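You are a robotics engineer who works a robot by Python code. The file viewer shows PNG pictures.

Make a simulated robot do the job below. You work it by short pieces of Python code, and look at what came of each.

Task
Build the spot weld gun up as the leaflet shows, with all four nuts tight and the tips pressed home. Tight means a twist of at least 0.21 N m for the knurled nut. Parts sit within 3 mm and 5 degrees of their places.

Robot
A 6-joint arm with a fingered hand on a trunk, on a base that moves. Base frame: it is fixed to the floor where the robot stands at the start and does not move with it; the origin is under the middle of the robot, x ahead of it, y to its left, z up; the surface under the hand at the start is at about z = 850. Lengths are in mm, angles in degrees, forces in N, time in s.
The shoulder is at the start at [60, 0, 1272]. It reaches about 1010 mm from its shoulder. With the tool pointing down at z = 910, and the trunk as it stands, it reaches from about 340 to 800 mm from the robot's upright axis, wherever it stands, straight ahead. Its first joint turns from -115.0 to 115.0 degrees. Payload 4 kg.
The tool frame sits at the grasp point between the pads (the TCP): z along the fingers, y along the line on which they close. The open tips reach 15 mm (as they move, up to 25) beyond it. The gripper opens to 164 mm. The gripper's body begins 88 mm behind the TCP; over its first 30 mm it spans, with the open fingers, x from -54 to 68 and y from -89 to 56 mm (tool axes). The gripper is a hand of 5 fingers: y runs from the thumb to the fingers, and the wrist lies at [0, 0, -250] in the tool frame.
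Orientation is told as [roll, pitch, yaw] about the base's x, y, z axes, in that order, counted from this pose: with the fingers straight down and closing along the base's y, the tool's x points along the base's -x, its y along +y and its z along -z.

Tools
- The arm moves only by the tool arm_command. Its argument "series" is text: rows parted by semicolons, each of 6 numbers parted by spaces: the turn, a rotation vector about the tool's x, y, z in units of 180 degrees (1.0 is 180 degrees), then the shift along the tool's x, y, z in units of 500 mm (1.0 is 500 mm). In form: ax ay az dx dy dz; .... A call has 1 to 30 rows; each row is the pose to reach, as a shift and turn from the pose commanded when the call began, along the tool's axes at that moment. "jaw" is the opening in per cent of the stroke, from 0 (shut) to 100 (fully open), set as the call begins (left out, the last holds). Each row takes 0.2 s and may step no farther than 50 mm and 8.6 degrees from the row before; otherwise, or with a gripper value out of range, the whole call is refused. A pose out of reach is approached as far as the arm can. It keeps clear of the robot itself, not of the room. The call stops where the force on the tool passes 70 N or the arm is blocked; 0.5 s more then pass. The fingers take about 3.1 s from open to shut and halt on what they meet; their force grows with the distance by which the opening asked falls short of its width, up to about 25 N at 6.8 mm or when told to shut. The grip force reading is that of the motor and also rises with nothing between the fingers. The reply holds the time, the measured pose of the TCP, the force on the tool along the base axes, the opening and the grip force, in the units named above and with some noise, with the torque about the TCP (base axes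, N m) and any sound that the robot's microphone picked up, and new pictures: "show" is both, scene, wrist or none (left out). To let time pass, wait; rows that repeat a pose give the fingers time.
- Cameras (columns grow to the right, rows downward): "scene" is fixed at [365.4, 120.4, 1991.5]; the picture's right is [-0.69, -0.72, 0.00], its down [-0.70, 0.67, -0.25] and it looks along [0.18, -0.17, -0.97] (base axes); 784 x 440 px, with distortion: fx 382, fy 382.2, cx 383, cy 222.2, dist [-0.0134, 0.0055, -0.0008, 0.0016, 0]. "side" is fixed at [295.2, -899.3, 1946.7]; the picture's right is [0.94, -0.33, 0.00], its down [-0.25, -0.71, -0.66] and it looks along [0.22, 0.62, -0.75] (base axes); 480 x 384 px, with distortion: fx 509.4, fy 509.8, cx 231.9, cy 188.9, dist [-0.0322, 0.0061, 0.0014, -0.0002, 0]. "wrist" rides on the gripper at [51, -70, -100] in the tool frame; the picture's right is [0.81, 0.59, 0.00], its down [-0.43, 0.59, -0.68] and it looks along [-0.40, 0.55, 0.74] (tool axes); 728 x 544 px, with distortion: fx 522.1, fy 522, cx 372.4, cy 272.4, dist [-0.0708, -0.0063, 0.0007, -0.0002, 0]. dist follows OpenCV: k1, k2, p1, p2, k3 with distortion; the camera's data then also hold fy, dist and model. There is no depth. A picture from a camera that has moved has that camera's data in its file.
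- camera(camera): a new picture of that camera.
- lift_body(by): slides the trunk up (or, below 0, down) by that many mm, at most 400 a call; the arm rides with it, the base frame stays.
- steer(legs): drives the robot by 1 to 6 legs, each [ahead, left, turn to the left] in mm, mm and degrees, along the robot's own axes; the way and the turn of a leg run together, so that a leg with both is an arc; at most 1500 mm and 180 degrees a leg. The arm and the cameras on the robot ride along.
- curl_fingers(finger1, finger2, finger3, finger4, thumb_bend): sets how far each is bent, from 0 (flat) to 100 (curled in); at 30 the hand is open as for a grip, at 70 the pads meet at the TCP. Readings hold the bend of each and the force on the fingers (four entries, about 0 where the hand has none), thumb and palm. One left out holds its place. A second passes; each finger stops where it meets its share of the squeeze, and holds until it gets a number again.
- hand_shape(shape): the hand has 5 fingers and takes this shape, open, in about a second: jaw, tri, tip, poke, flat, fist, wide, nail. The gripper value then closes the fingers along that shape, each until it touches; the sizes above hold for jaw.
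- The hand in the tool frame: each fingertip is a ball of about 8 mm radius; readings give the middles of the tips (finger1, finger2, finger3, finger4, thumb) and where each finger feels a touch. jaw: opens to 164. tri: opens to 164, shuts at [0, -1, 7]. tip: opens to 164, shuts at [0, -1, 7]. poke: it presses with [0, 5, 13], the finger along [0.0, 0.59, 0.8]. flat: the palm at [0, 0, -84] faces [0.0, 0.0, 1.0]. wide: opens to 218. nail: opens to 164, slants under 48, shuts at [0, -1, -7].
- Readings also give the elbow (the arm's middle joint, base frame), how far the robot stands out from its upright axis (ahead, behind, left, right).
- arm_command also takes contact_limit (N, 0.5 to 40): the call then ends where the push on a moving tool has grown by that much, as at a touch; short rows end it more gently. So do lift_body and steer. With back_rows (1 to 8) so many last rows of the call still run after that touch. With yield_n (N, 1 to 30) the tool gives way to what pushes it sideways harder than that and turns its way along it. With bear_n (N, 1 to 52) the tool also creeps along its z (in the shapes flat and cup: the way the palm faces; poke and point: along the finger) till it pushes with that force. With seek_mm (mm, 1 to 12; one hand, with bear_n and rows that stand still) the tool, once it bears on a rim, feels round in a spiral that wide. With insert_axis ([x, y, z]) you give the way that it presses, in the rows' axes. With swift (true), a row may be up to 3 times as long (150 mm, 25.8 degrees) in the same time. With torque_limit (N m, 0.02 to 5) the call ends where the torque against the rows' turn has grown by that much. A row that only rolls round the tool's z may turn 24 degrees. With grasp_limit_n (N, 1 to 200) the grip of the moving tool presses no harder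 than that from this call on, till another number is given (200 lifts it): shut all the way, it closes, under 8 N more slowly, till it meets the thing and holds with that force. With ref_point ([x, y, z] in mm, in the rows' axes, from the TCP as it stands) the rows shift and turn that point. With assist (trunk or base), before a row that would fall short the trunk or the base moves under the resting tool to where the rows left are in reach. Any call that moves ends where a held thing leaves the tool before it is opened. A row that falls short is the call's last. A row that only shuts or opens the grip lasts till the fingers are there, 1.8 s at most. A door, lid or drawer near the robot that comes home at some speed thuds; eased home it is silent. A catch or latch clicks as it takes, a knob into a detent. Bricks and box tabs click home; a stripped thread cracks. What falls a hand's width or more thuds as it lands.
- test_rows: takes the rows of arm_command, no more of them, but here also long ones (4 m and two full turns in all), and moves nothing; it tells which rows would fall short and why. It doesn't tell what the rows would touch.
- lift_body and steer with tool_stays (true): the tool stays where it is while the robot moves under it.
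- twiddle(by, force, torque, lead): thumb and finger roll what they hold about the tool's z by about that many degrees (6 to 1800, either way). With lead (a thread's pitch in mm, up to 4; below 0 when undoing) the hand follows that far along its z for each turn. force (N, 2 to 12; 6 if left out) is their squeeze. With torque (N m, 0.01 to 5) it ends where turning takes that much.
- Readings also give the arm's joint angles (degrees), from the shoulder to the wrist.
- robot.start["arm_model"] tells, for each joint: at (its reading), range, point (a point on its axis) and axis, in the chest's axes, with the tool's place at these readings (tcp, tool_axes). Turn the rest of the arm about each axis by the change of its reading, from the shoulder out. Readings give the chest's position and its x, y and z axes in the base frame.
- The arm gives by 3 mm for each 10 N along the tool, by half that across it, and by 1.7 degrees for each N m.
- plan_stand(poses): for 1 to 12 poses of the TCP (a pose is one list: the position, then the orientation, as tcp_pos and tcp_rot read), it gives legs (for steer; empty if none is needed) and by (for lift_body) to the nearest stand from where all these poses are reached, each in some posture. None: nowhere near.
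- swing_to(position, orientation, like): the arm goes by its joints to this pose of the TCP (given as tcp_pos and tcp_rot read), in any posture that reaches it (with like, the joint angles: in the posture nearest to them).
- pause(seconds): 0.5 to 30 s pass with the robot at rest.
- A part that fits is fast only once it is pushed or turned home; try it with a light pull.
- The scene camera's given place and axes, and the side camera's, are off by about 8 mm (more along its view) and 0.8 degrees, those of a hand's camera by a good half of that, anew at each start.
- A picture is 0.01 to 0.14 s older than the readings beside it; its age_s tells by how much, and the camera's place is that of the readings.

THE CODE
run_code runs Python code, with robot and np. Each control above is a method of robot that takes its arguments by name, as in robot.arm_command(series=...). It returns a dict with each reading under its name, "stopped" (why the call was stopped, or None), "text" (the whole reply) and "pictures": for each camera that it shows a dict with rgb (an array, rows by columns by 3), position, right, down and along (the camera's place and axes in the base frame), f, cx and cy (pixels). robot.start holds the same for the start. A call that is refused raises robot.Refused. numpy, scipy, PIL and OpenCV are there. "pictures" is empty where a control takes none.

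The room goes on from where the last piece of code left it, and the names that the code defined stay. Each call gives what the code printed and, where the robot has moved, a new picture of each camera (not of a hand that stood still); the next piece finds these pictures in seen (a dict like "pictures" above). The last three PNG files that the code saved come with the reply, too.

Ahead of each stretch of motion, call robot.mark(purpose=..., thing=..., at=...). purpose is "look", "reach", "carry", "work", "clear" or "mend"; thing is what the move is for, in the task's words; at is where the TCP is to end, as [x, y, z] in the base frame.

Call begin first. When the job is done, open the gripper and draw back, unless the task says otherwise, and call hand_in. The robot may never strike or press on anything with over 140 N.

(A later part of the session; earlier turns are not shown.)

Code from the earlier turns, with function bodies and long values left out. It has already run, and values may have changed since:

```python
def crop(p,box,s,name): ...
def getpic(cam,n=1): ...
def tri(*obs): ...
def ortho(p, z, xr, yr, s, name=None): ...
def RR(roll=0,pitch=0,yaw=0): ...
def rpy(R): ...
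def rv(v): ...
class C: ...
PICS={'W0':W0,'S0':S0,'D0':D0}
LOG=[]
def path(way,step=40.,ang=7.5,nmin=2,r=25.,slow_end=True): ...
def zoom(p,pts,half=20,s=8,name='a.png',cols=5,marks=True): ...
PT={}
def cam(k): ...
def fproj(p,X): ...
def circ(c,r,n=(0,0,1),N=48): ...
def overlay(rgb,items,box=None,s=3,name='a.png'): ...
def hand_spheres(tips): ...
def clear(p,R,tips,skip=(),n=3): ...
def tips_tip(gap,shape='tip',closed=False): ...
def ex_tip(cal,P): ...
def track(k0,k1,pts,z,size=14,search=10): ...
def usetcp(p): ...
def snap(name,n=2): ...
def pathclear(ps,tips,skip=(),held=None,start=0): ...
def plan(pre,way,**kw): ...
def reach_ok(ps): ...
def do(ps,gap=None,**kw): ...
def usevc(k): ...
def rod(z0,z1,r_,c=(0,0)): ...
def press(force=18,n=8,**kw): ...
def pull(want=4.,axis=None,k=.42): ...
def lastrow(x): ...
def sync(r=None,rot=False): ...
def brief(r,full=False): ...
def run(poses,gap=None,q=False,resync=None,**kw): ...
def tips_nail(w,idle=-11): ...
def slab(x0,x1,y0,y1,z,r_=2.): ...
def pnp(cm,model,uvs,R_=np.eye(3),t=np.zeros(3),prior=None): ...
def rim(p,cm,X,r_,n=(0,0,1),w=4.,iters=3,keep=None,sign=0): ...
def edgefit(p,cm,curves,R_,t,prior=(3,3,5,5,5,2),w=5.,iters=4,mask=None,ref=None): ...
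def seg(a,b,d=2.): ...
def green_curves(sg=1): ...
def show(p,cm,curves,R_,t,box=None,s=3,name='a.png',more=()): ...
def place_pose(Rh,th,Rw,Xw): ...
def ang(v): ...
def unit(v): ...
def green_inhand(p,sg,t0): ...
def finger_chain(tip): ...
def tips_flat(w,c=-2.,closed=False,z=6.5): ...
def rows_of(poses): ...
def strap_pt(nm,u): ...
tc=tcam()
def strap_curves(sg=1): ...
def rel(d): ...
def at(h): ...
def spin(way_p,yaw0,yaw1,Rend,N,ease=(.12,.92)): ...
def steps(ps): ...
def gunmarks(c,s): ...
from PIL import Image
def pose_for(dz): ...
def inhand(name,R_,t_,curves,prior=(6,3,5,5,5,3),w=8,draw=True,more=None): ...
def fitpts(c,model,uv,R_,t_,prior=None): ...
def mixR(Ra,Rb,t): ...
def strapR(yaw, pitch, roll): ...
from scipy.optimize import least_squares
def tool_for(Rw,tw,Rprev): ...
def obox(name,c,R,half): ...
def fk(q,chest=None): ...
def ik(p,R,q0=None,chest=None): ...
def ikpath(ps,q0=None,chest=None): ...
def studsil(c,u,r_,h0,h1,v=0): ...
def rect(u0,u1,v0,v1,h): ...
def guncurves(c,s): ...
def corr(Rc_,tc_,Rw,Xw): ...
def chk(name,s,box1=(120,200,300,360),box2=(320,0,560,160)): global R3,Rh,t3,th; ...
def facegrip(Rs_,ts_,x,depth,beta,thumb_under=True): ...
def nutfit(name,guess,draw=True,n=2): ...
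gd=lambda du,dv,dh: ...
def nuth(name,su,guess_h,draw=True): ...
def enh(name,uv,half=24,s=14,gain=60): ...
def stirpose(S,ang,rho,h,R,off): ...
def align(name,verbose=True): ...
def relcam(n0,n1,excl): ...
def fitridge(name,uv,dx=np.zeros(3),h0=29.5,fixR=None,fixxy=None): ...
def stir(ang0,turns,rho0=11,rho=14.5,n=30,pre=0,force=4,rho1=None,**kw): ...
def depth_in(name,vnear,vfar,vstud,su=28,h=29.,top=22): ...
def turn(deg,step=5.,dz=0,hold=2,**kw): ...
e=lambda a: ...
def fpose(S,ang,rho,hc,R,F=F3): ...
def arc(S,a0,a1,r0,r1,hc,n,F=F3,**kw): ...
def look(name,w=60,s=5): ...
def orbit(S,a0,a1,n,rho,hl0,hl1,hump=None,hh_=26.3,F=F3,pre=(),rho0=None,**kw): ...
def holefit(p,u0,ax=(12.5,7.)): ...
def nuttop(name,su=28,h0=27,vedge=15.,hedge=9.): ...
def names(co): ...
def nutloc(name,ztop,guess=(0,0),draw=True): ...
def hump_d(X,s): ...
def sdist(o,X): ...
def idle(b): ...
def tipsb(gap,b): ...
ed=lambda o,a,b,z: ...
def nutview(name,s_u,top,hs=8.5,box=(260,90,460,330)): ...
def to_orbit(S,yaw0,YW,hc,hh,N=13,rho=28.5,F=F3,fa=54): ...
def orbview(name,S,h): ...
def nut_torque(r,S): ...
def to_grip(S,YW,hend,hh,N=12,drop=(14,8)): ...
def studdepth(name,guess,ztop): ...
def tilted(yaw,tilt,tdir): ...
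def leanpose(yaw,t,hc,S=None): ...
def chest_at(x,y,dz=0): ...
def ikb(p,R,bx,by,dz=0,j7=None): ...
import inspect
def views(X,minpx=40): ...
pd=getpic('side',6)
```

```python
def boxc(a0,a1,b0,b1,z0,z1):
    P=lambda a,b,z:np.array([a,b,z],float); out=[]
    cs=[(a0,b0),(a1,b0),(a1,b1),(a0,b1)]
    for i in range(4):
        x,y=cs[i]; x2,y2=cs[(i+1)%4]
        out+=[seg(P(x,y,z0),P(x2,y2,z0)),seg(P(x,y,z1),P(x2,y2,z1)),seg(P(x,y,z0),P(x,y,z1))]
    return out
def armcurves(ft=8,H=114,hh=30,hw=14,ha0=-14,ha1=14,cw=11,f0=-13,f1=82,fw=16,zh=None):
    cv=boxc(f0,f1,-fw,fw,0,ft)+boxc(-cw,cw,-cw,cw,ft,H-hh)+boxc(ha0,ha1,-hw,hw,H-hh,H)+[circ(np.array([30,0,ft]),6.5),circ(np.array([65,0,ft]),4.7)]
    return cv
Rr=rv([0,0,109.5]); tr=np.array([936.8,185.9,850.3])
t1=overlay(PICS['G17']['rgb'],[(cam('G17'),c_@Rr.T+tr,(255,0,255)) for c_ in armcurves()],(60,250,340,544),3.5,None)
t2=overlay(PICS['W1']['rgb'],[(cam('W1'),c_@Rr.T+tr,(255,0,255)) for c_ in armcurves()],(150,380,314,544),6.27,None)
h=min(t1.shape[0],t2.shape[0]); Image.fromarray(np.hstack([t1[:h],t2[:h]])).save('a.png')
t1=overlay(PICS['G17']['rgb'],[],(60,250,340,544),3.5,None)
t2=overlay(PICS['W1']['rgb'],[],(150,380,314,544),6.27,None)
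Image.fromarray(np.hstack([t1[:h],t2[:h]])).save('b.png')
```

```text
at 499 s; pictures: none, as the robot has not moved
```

View /workdir/runs/start0/a.png

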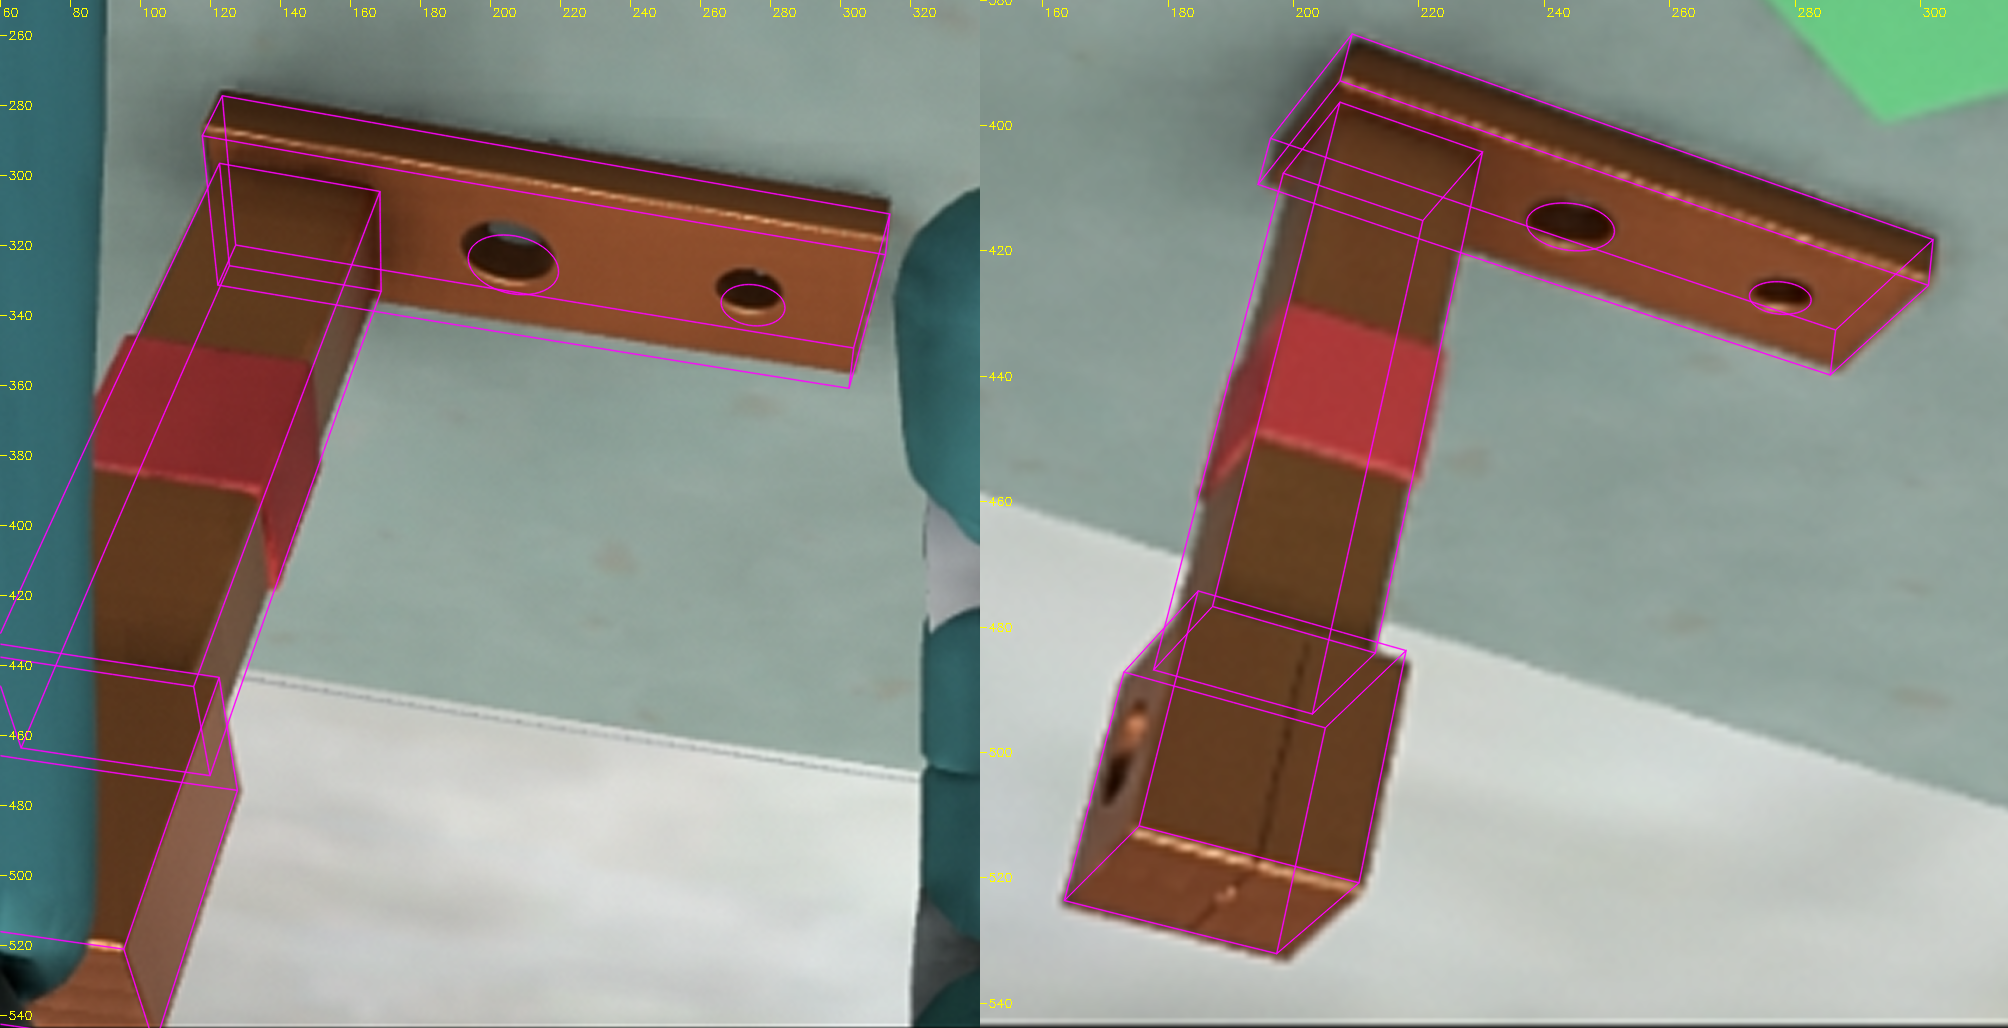

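View /workdir/runs/start0/b.png

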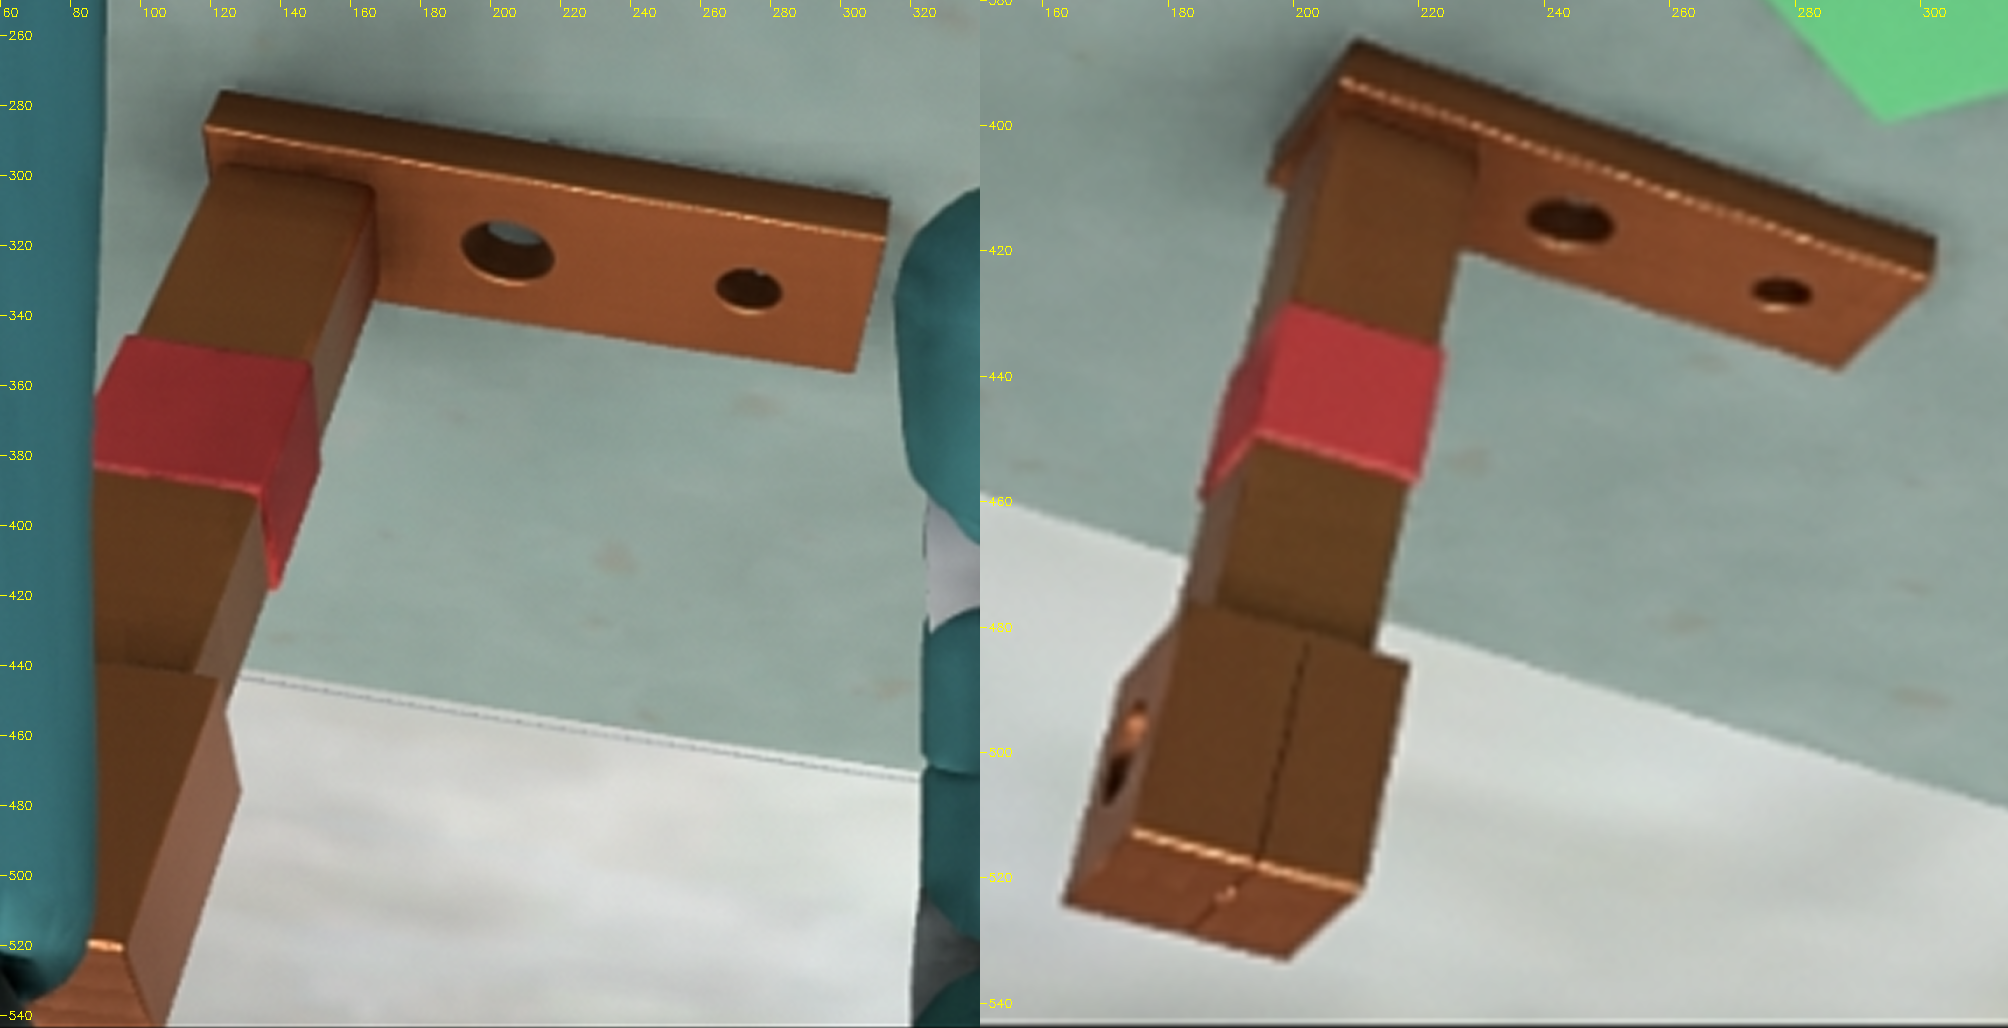

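```python
def vis(Xt,tips,extra=()):
    S,Nn=hand_spheres(tips); o=np.array(tc['position'],float); d=Xt-o; L=np.linalg.norm(d); d=d/L
    m=[n[0]=='f' for n in Nn]; S=S[m]; t=np.clip((S[:,:3]-o)@d,0,L); dist=np.linalg.norm(S[:,:3]-o-t[:,None]*d,axis=1)-S[:,3]
    Q=o+np.linspace(0,L,300)[:,None]*d; dd=[dist.min()]
    for (cx,cy,hw,z0,z1) in extra:
        q=np.c_[abs(Q[:,0]-cx)-hw,abs(Q[:,1]-cy)-hw,np.maximum(z0-Q[:,2],Q[:,2]-z1)]; dd.append((np.linalg.norm(np.maximum(q,0),axis=1)+np.minimum(q.max(1),0)).min())
    return np.round(dd,1).tolist(),fproj(tc,Xt)[0].round().tolist()
for hg in(102,94,74,56):
    zf=hg+6-8
    for nm,dv in(('+y',(0,1)),('-y',(0,-1)),('+x',(1,0)),('-x',(-1,0))):
        ex=[(0,-2,11,zf-76,zf),(0,-2,14,zf-106,zf-76)]
        print(hg,nm,[vis(np.array([dv[0]*a,dv[1]*a-2,zf],float),tips_tip(28,closed=True),ex) for a in(30,65)])
for z in(960,930,912):
    print(z,ikb([936.8,185.9,z],RR(0,0,19.5),182.7,-29.3),ikb([539.4,-245.5,z],RR(0,0,-146.6),182.7,-29.3))
for z in(1060,1085): print(z,ikb([936.8,185.9,z],RR(0,0,19.5),182.7,-29.3),ikb([643,-76,z],RR(0,0,-162.8),182.7,-29.3))
```

```text
102 +y [([16.2, -0.2, 5.1], [400.0, 133.0]), ([6.5, 10.0, 5.9], [444.0, 190.0])]
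102 -y [([20.2, 19.0, 27.5], [304.0, 9.0]), ([23.8, 52.5, 49.2], [234.0, -80.0])]
102 +x [([20.5, 19.0, 24.9], [422.0, 28.0]), ([12.5, 49.6, 46.0], [508.0, -33.0])]
102 -x [([1.8, 2.6, 8.7], [297.0, 118.0]), ([-8.5, 15.3, 11.1], [236.0, 163.0])]
94 +y [([15.9, -0.2, 5.9], [401.0, 142.0]), ([4.0, 9.8, 6.1], [446.0, 200.0])]
94 -y [([19.2, 19.0, 28.1], [302.0, 16.0]), ([23.2, 52.5, 49.2], [229.0, -76.0])]
94 +x [([20.1, 19.0, 25.5], [424.0, 35.0]), ([11.7, 49.6, 46.0], [513.0, -28.0])]
94 -x [([-0.2, 2.6, 9.6], [294.0, 127.0]), ([-10.0, 15.2, 11.1], [232.0, 173.0])]
74 +y [([13.5, -0.2, 8.1], [403.0, 168.0]), ([-2.1, 9.8, 8.1], [451.0, 228.0])]
74 -y [([16.2, 19.0, 29.7], [296.0, 35.0]), ([21.3, 52.5, 49.3], [214.0, -65.0])]
74 +x [([19.0, 19.0, 27.2], [429.0, 55.0]), ([9.5, 49.6, 46.0], [528.0, -12.0])]
74 -x [([-5.7, 2.6, 12.2], [289.0, 153.0]), ([-5.9, 15.2, 12.3], [222.0, 201.0])]
56 +y [([7.1, -0.2, 10.6], [406.0, 196.0]), ([-6.7, 9.8, 10.6], [457.0, 257.0])]
56 -y [([12.7, 19.0, 31.7], [289.0, 55.0]), ([19.2, 52.5, 49.6], [198.0, -52.0])]
56 +x [([17.9, 19.0, 29.3], [434.0, 77.0]), ([7.3, 49.6, 46.2], [543.0, 5.0])]
56 -x [([-6.4, 2.6, 15.0], [282.0, 180.0]), ([-1.3, 15.2, 15.0], [212.0, 229.0])]
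960 ([-17, 71, 45, 0, 64, -92], np.float64(0.0)) ([36, 26, 134, 0, 21, 21], np.float64(0.0))
930 ([-17, 74, 43, 0, 63, -92], np.float64(0.0)) ([36, 31, 132, 0, 17, 21], np.float64(0.0))
912 ([-17, 76, 42, 0, 62, -92], np.float64(0.0)) ([36, 34, 132, 0, 15, 21], np.float64(0.0))
1060 ([-17, 63, 46, 0, 72, -92], np.float64(0.0)) ([7, 14, 128, 0, 38, 66], np.float64(0.0))
1085 ([-17, 61, 45, 0, 74, -92], np.float64(0.0)) ([7, 11, 127, 0, 42, 66], np.float64(0.0))
at 499 s; pictures: none, as the robot has not moved
```

```python
print(clear(C.p,C.R,tips_tip(33),skip=('nutR',),n=4))
robot.mark(purpose="clear",thing="right knurled nut",at=list((C.p+[0,0,30]).round()))
r=run([(C.p,C.R),(C.p,C.R),(C.p+[0,0,1.5],C.R),(C.p+[0,0,8],C.R),(C.p+[0,0,22],C.R)],gap=33,resync=False)
Rg=RR(0,0,19.5); pg=np.array([936.8,185.9,953.8])-Rg@np.array([0,-2,0])
ph=pg+[0,0,40]
robot.mark(purpose="reach",thing="red arm",at=list(pg.round()))
ps=path([(C.p+[15,10,45],RR(0,0,50)),(ph+[-20,-10,22],RR(0,0,22)),(ph,Rg)],step=42,r=35)
print(len(ps),steps(ps),pathclear(ps,tips_tip(62)))
r=do(ps,gap=62)
p=snap('A1',2)
show(p,cam('A1'),armcurves(),Rr,tr,None,1.6,'a.png')
```

```text
[(-3.8, 'humpR', 'f5.2'), (1.4, 'nutL', 'f3.2'), (4.1, 'strapR', 'f5.2'), (7.9, 'padR', 'f5.2')]
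t=502.3 pos [626.8, -23.3, 973.9] rot [-0.1, -0.1, 52.8] F [0.2, 0.5, -0.3] T [0.02, 0.06, -0.02] gap 32.1 gf 0.0 ff [0.0, 0.1, 0.0, 0.0, 0.1, 0.0]
    miss [-1.  -1.8  0.8] [ 0.1 -0.1 -0.6]
12 (np.float64(38.5), np.float64(3.3)) [(16.3, 'nutL', 'f3.2', 0), (20.8, 'armR', 'f3.2', 11), (24.2, 'nutR', 'f2.2', 0), (61.5, 'leaflet', 'f5.0', 9)]
t=505.3 pos [938.8, 183.8, 995.0] rot [0.1, -0.1, 18.9] F [-0.1, 0.2, -0.4] T [0.01, 0.02, 0.02] gap 60.9 gf 0.1 ff [0.0, 0.0, 0.0, 0.0, 0.0, 0.1]
    miss [ 2.7 -4.   1.2] [ 0.1 -0.1 -0.6]
at 505 s; pictures: scene, wrist, side, a.png
```

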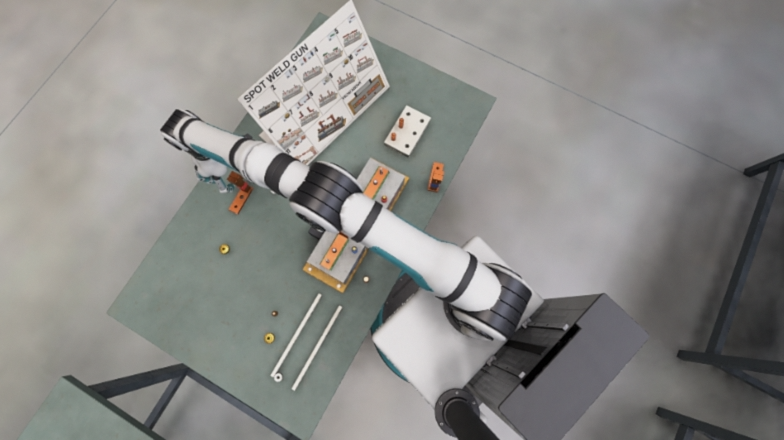

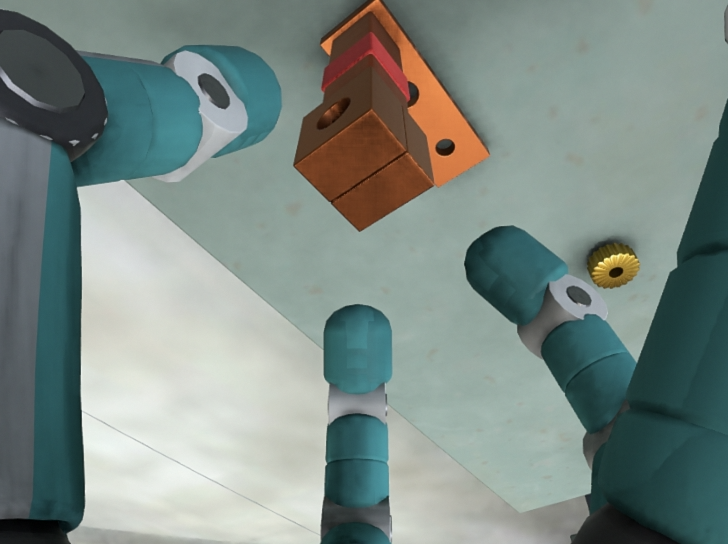

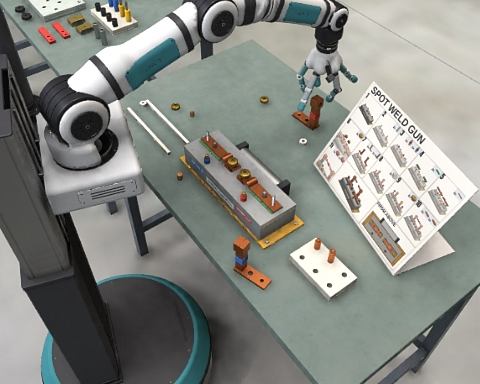

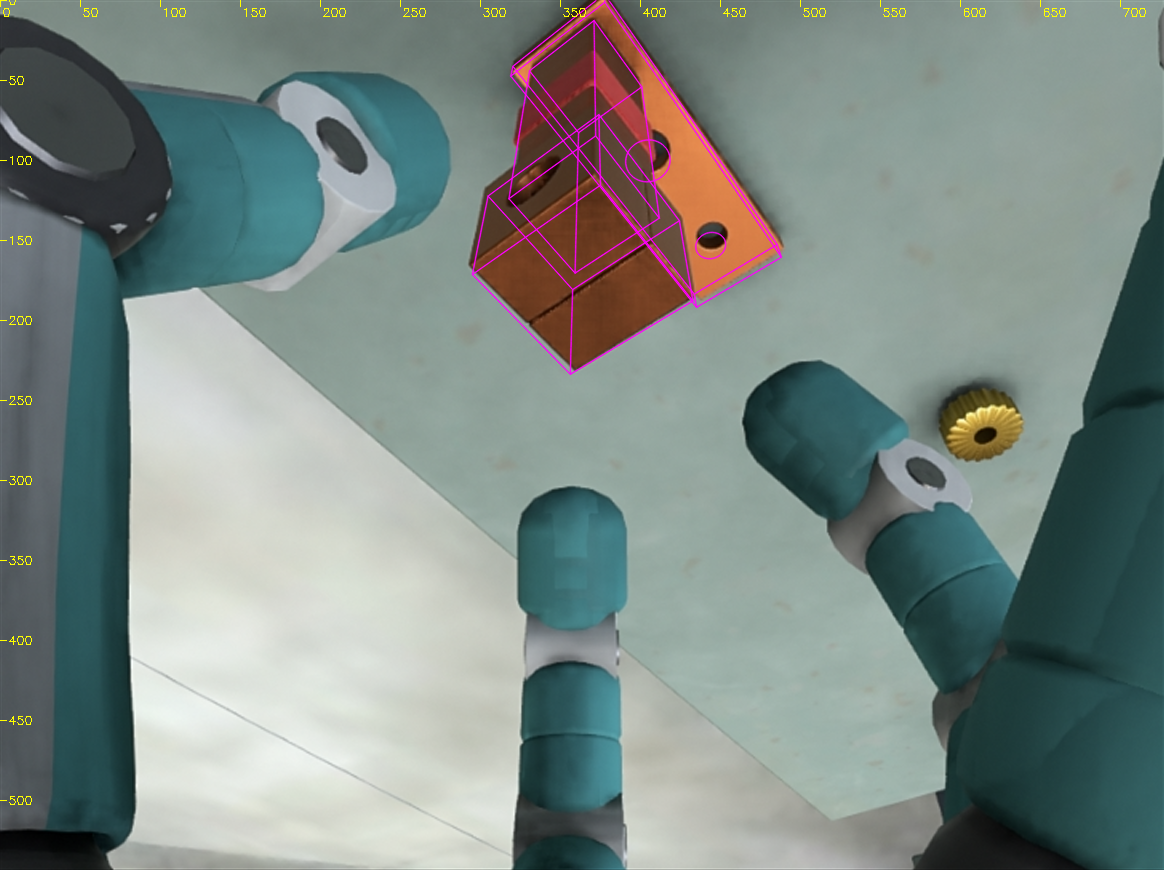

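```python
AD=dict(ft=8,H=114,hh=30,hw=14,ha0=-14,ha1=14,cw=11,f0=-13,f1=82,fw=16,rb=6.6,rs=4.7,zb=99,rh=6.,bw=12,b0=44,b1=62)
def armboxes(D): return [(D['f0'],D['f1'],-D['fw'],D['fw'],0,D['ft']),(-D['cw'],D['cw'],-D['cw'],D['cw'],D['ft'],D['H']-D['hh']),(D['ha0'],D['ha1'],-D['hw'],D['hw'],D['H']-D['hh'],D['H']),(-D['bw'],D['bw'],-D['bw'],D['bw'],D['b0'],D['b1'])]
def armall(D):
    B=armboxes(D); cv=[]
    for b in B: cv+=boxc(*b)
    t=np.linspace(0,2*np.pi,41)
    cv+=[circ(np.array([30,0,D['ft']]),D['rb']),circ(np.array([65,0,D['ft']]),D['rs']),np.c_[D['ha0']+0*t,D['rh']*np.cos(t),D['zb']+D['rh']*np.sin(t)]]
    return cv
def visible(P,o,B,eps=.25):
    ok=np.ones(len(P),bool); d=o-P
    for b in B:
        lo=np.array(b[::2])+eps; hi=np.array(b[1::2])-eps
        with np.errstate(divide='ignore',invalid='ignore'):
            t0=(lo-P)/d; t1=(hi-P)/d
        tn=np.minimum(t0,t1).max(1); tf=np.maximum(t0,t1).min(1); ok&=~((tn<tf)&(tf>0)&(tn<1))
    return ok
def armvis(cm,R_,t_,D=None):
    D=D or AD; o=R_.T@(np.array(cm['position'])-t_); B=armboxes(D); out=[]
    for c_ in armall(D):
        ok=visible(c_,o,B); idx=np.flatnonzero(ok)
        for g_ in np.split(idx,np.flatnonzero(np.diff(idx)>1)+1):
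            if len(g_)>3: out.append(c_[g_])
    return out
def toolpose(r,R_,t_):
    Rt=RR(*r['tcp_rot']); return Rt.T@R_,Rt.T@(t_-np.array(r['tcp_pos']))
Ra,ta=toolpose(p['r'],Rr,tr)
for w in(8,3):
    Ra,ta=edgefit(p,tc,armvis(tc,Ra,ta),Ra,ta,w=w,prior=(1,1,5,5,5,5))
show(p,tc,armvis(tc,Ra,ta),Ra,ta,(280,0,510,240),4.5,'a.png')
overlay(p['rgb'],[],(280,0,510,240),4.5,'b.png');
```

```text
edgefit n 461 rot [ 0.24  0.43 -1.  ] t [  1.85   1.76 147.51] med 0.71 sd [0.07 0.11 0.12 0.12 0.17 0.48]
edgefit n 475 rot [-0.35 -0.17  0.04] t [  1.97   1.5  146.87] med 0.85 sd [0.06 0.09 0.12 0.13 0.2  0.51]
at 505 s; pictures: a.png, b.png
```

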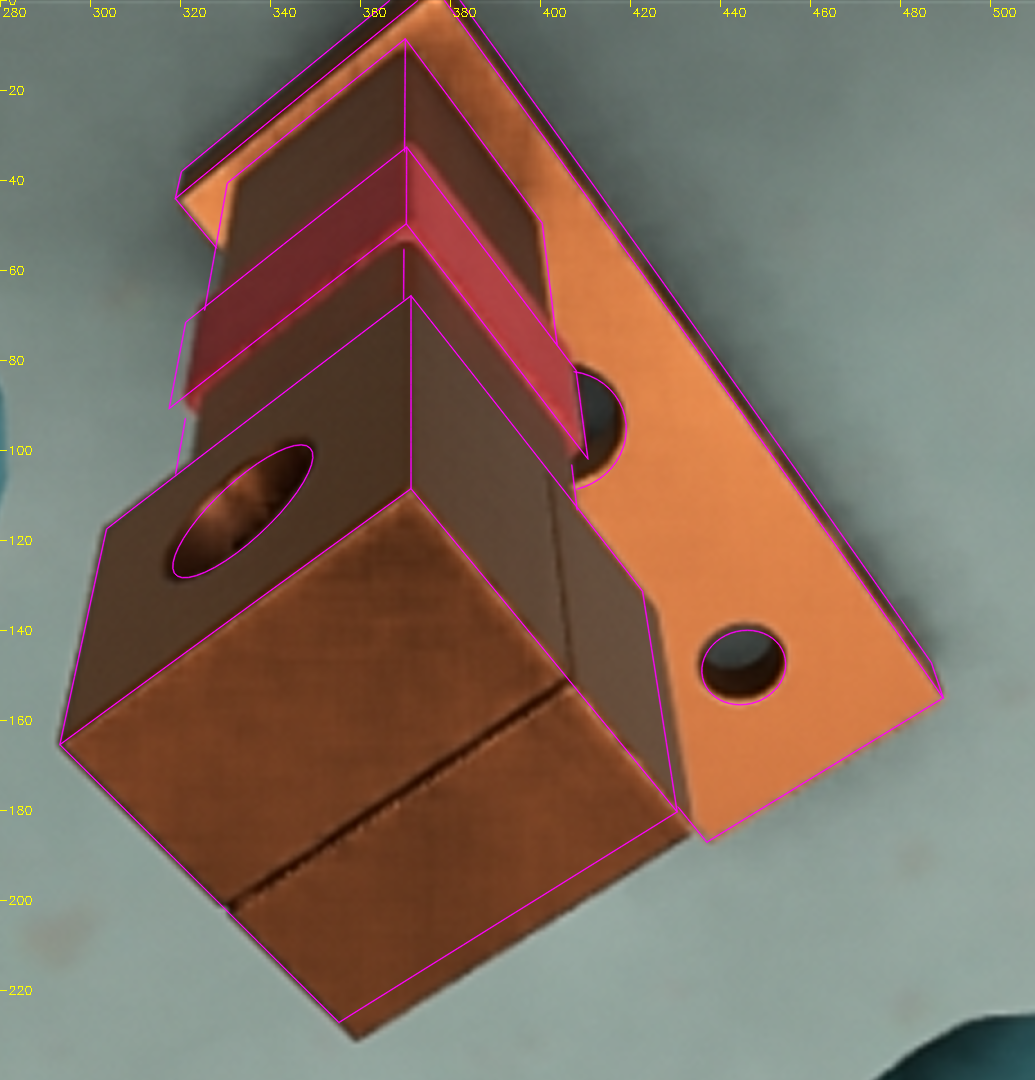

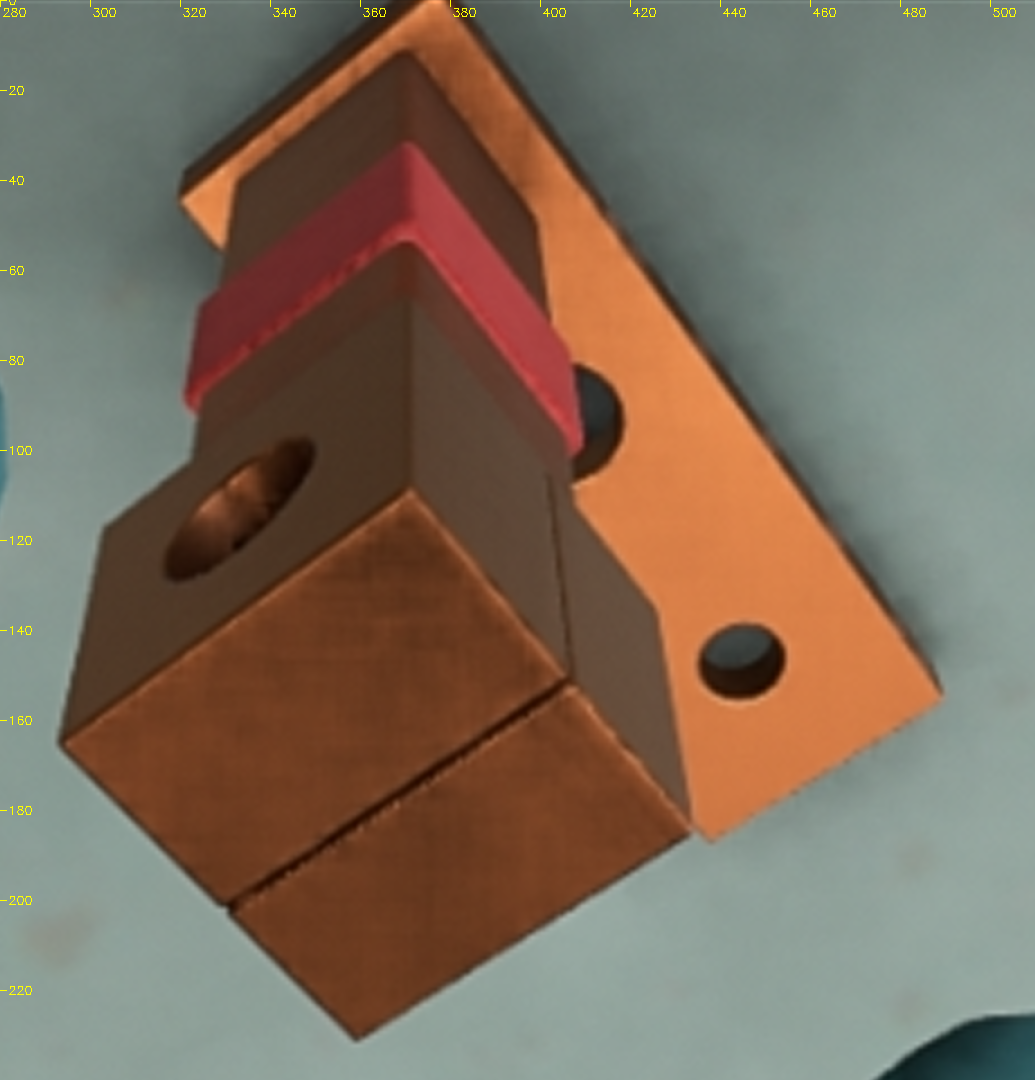

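```python
def AP(D):
    z=D['H']-D['hh']
    return dict(t0p=(D['ha0'],D['hw'],D['H']),t0m=(D['ha0'],-D['hw'],D['H']),t1m=(D['ha1'],-D['hw'],D['H']),t1p=(D['ha1'],D['hw'],D['H']),
     u0m=(D['ha0'],-D['hw'],z),u0p=(D['ha0'],D['hw'],z),u1p=(D['ha1'],D['hw'],z),u1m=(D['ha1'],-D['hw'],z),
     f1p=(D['f1'],D['fw'],D['ft']),f1m=(D['f1'],-D['fw'],D['ft']),f0m=(D['f0'],-D['fw'],D['ft']),f0p=(D['f0'],D['fw'],D['ft']),g0m=(D['f0'],-D['fw'],0),g0p=(D['f0'],D['fw'],0),g1p=(D['f1'],D['fw'],0),
     sm=(65,0,D['ft']),bg=(30,0,D['ft']),bore=(D['ha0'],0,D['zb']),c0m=(D['c0']-D['cw'],-D['cw'],D['ft']),c0p=(D['c0']-D['cw'],D['cw'],D['ft']),c1p=(D['c0']+D['cw'],D['cw'],D['ft']))
o1={k:(280+x/4.5,y/4.5) for k,(x,y) in dict(t0p=(412,487),t0m=(59,744),t1m=(356,1041),t1p=(693,832),u0m=(104,529),u1p=(657,608),u0p=(414,302),f1p=(943,694),f1m=(712,842),f0m=(179,200),g0m=(183,177),sm=(742,661),bore=(240,509),c0m=(235,182),c0p=(407,47),c1p=(539,226)).items()}
o2={k:(60+x/3.5,250+y/3.5) for k,(x,y) in dict(g0p=(221,90),f0p=(204,129),g1p=(890,200),f1p=(886,238),f1m=(855,373),bg=(508,252),sm=(749,291),u1p=(218,679),u1m=(241,790),t1p=(123,947),c1p=(374,188),c0p=(218,163)).items()}
o3={k:(150+(x-980)/6.27,380+y/6.27) for k,(x,y) in dict(g0p=(1355,38),f0p=(1340,81),f0m=(1266,183),g1p=(1937,238),f1p=(1930,280),f1m=(1841,372),bg=(1571,224),sm=(1781,294),u1p=(1410,662),t1p=(1363,889),t1m=(1287,962),t0m=(1061,905),t0p=(1132,831),u0m=(1121,680)).items()}
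AD['c0']=0; keys=['ft','H','hh','hw','ha0','ha1','cw','c0','f0','f1','fw','zb']
def fres(x):
    D=dict(AD); D.update(zip(keys,x[:len(keys)])); P=AP(D); out=[]
    for i,(nm,ob) in enumerate((('A1',o1),('G17',o2),('W1',o3))):
        y=x[len(keys)+6*i:][:6]; M=np.array([P[k] for k in ob],float)@(rv(y[:3])@Rr).T+tr+y[3:]
        out+=list(((fproj(cam(nm),M)-np.array(list(ob.values())))/.4).ravel())+list(y/[.3,.3,2,3,3,1.2])
    return np.array(out)
s=least_squares(fres,np.r_[[AD[k] for k in keys],np.zeros(18)]); sd=np.sqrt(np.diag(np.linalg.inv(s.jac.T@s.jac)))
print({k:(round(a,2),round(b,2)) for k,a,b in zip(keys,s.x,sd)}); print(s.x[len(keys):].reshape(3,6).round(2),np.sqrt(np.mean(s.fun**2)))
```

```text
{'ft': (np.float64(7.62), np.float64(0.18)), 'H': (np.float64(114.24), np.float64(0.34)), 'hh': (np.float64(29.46), np.float64(0.14)), 'hw': (np.float64(13.89), np.float64(0.07)), 'ha0': (np.float64(-13.93), np.float64(0.28)), 'ha1': (np.float64(15.63), np.float64(0.24)), 'cw': (np.float64(10.53), np.float64(0.07)), 'c0': (np.float64(0.87), np.float64(0.2)), 'f0': (np.float64(-11.77), np.float64(0.21)), 'f1': (np.float64(82.82), np.float64(0.17)), 'fw': (np.float64(15.94), np.float64(0.1)), 'zb': (np.float64(99.09), np.float64(0.42))}
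[[-0.14  0.08  0.98 -0.15 -1.93 -1.11]
 [ 0.07  0.09  1.53 -0.61 -1.16 -0.03]
 [-0.03  0.16  1.04  0.05 -0.39  0.35]] 0.8951661837654679
at 505 s; pictures: none, as the robot has not moved
```

```python
AD.update(ft=7.8,H=114.1,hh=29.6,hw=13.9,ha0=-13.9,ha1=15.8,cw=10.7,c0=1.,f0=-11.9,f1=82.9,fw=15.95,zb=99,rh=6.3,bw=11.6,b0=43,b1=63)
def armboxes(D):
    c=D['c0']; return [(D['f0'],D['f1'],-D['fw'],D['fw'],0,D['ft']),(c-D['cw'],c+D['cw'],-D['cw'],D['cw'],D['ft'],D['H']-D['hh']),(D['ha0'],D['ha1'],-D['hw'],D['hw'],D['H']-D['hh'],D['H']),(c-D['bw'],c+D['bw'],-D['bw'],D['bw'],D['b0'],D['b1'])]
def armall(D):
    B=armboxes(D); cv=[]
    for b in B[:3]: cv+=boxc(*b)
    t=np.linspace(0,2*np.pi,41)
    cv+=[circ(np.array([30,0,D['ft']]),D['rb']),circ(np.array([65,0,D['ft']]),D['rs']),np.c_[D['ha0']+0*t,D['rh']*np.cos(t),D['zb']+D['rh']*np.sin(t)]]
    return cv
def armfit(p,Ra,ta,ws=(6,3),prior=(1,1,5,5,5,5)):
    for w in ws: Ra,ta=edgefit(p,tc,armvis(tc,Ra,ta),Ra,ta,w=w,prior=prior)
    return Ra,ta
Ra,ta=armfit(p,Ra,ta)
hd=Ra@np.array([1,0,98.])+ta; print('head',hd.round(2),'a dir',np.degrees(np.arctan2(Ra[1,0],Ra[0,0])).round(2),'up',Ra[:,2].round(3))
dyaw=np.degrees(np.arctan2(Ra[1,0],Ra[0,0]))-90
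Rg=C.R@rv([0,0,dyaw]); pg=C.p+C.R@hd-Rg@np.array([0,-2,6.5]); print(pg.round(1),rpy(Rg))
```

```text
edgefit n 401 rot [ 0.27 -0.15  0.06] t [  2.28   0.2  145.23] med 0.28 sd [0.04 0.07 0.11 0.1  0.12 0.26]
edgefit n 401 rot [-0.01  0.02  0.03] t [  2.29   0.25 145.27] med 0.29 sd [0.04 0.06 0.1  0.1  0.12 0.26]
head [ 1.94  1.69 47.27] a dir 88.52 up [-0.  0. -1.]
[933.4 190.  953.2] [ 0.    0.   20.98]
at 505 s; pictures: none, as the robot has not moved
```

```python
sync(rot=True)
Rg=RR(0,0,rpy(C.R@rv([0,0,dyaw]))[2]); pg=C.p+C.R@hd-Rg@np.array([0,-2,6.5])
ps=path([(np.r_[pg[:2],pg[2]+26],Rg),(pg,Rg)],step=14,r=6)
r=do(ps,resync=False)
p=snap('A2',2); Ra2,ta2=armfit(p,rv([0,0,-dyaw])@Ra,np.array([0,-3,104.5]))
print((Ra2@np.array([1,0,98.])+ta2).round(2))
show(p,tc,armvis(tc,Ra2,ta2),Ra2,ta2,(230,20,530,320),3.3,'a.png')
```

```text
t=507.1 pos [936.0, 188.1, 954.6] rot [0.2, 0.1, 20.4] F [0.2, 0.0, 0.2] T [-0.01, 0.06, 0.01] gap 60.9 gf 0.0 ff [0.1, 0.0, 0.0, 0.2, 0.0, 0.1]
    miss [0.2 1.4 0.4] [0.2 0.2 0. ]
edgefit n 405 rot [ 0.02 -0.03 -0.19] t [ -0.29  -4.86 104.15] med 0.26 sd [0.04 0.06 0.08 0.07 0.09 0.17]
edgefit n 407 rot [-0.01  0.    0.01] t [ -0.28  -4.86 104.15] med 0.25 sd [0.04 0.06 0.08 0.07 0.09 0.17]
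[-0.61 -3.41  6.15]
at 507 s; pictures: scene, wrist, side, a.png
```

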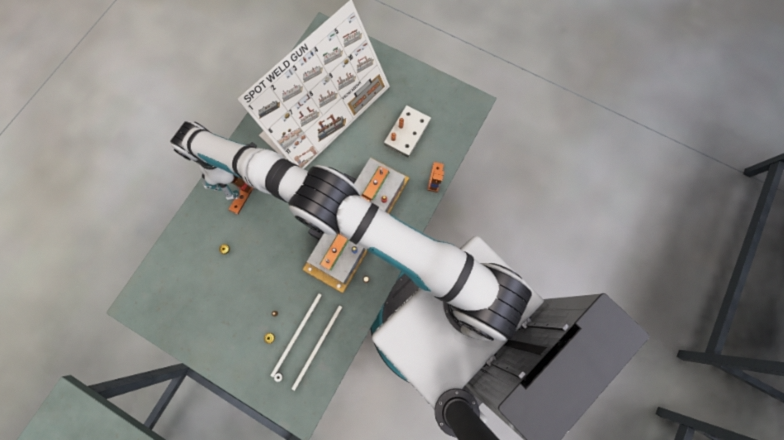

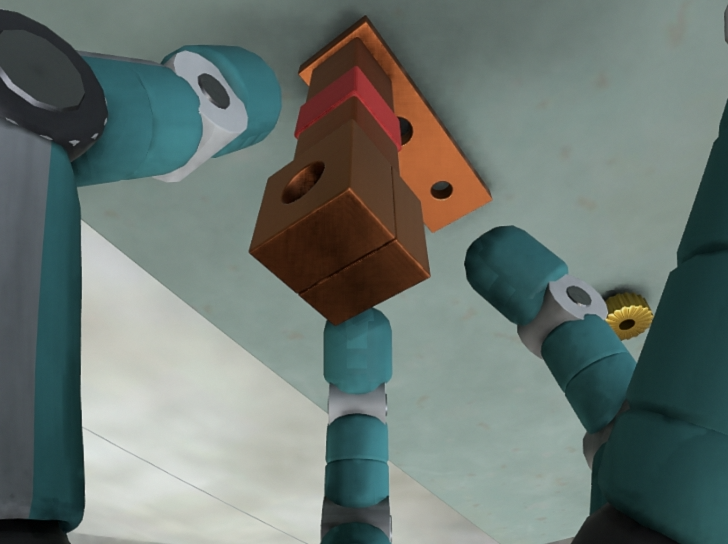

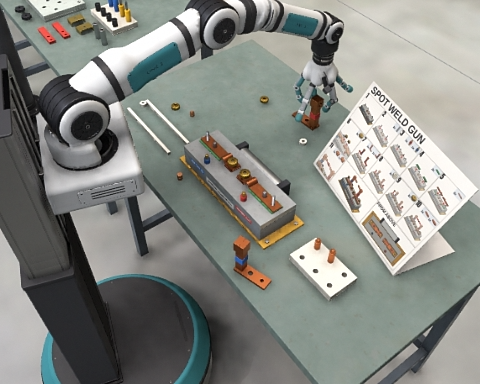

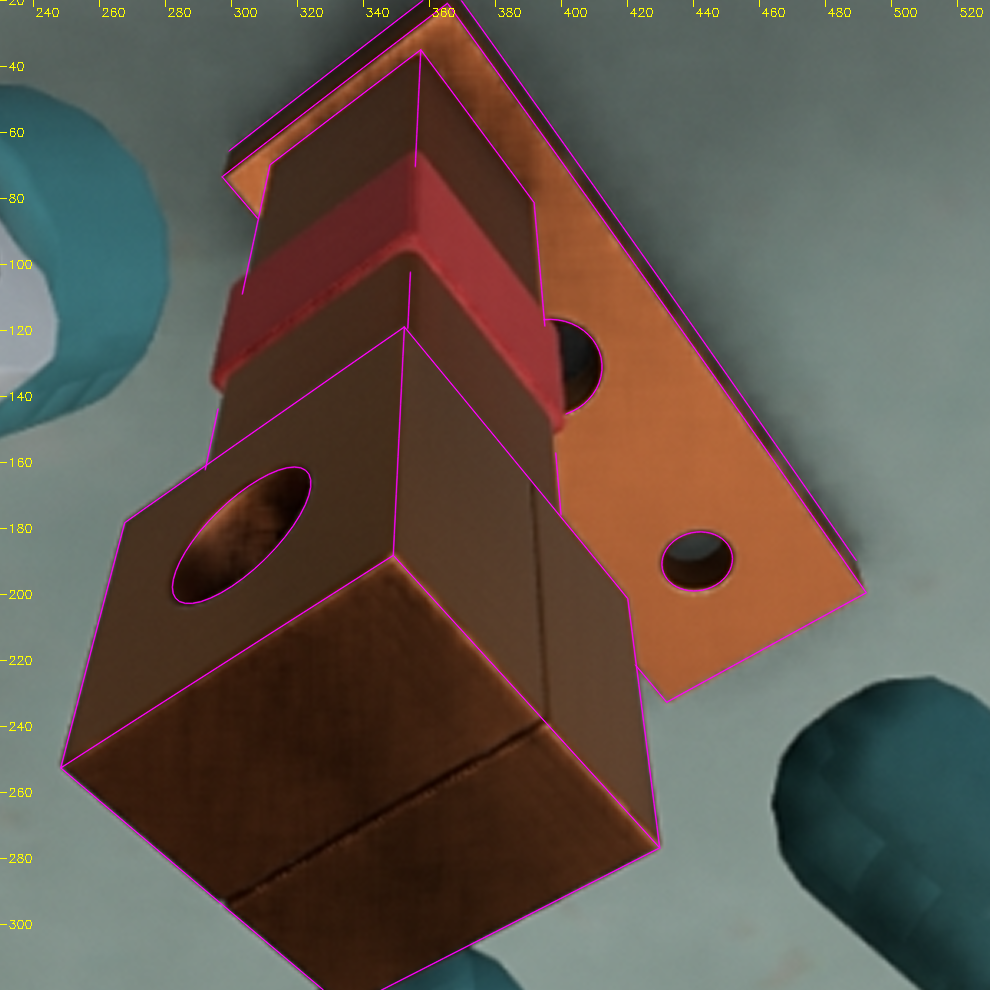

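```python
pc=C.p+C.R@np.array([-.5,0,-.6])
r=run([(pc,C.R)]*3,gap=0,grasp_limit_n=25,resync=False)
p=snap('A3',2); Ra3,ta3=armfit(p,Ra2,ta2)
print((Ra3@np.array([1,0,98.])+ta3).round(2),Ra3.round(3),r['fingertips'])
show(p,tc,armvis(tc,Ra3,ta3),Ra3,ta3,(230,20,530,320),3.3,'a.png')
```

```text
t=509.6 pos [935.2, 188.0, 955.2] rot [0.1, 0.0, 20.4] F [1.3, -1.1, -0.5] T [-0.01, -0.02, 0.03] gap 27.4 gf 25.1 ff [0.0, 11.2, 12.8, 0.0, 34.9, 0.1]
    mean force : [0.94, -0.06, 0.06]
    touch : [None, [9.0, 11.4, 5.1], [-9.5, 11.3, 7.0], None, [0.2, -18.1, 3.7]]
    miss [-1.   1.1  0.4] [0.1 0.  0. ]
edgefit n 329 rot [-0.02  0.11  0.02] t [ -0.31  -4.09 104.99] med 0.26 sd [0.05 0.09 0.08 0.08 0.11 0.24]
edgefit n 328 rot [-0.01 -0.03 -0.  ] t [ -0.29  -4.12 104.91] med 0.26 sd [0.04 0.09 0.08 0.07 0.11 0.23]
[-0.75 -2.71  6.92] [[ 0.    1.   -0.01]
 [ 1.   -0.    0.  ]
 [ 0.   -0.01 -1.  ]] [[98.6, -31.6, 0.0], [9.7, 16.9, 5.3], [-8.7, 16.6, 5.8], [-94.7, -31.2, 3.0], [-0.5, -19.2, 4.9]]
at 510 s; pictures: scene, wrist, side, a.png
```

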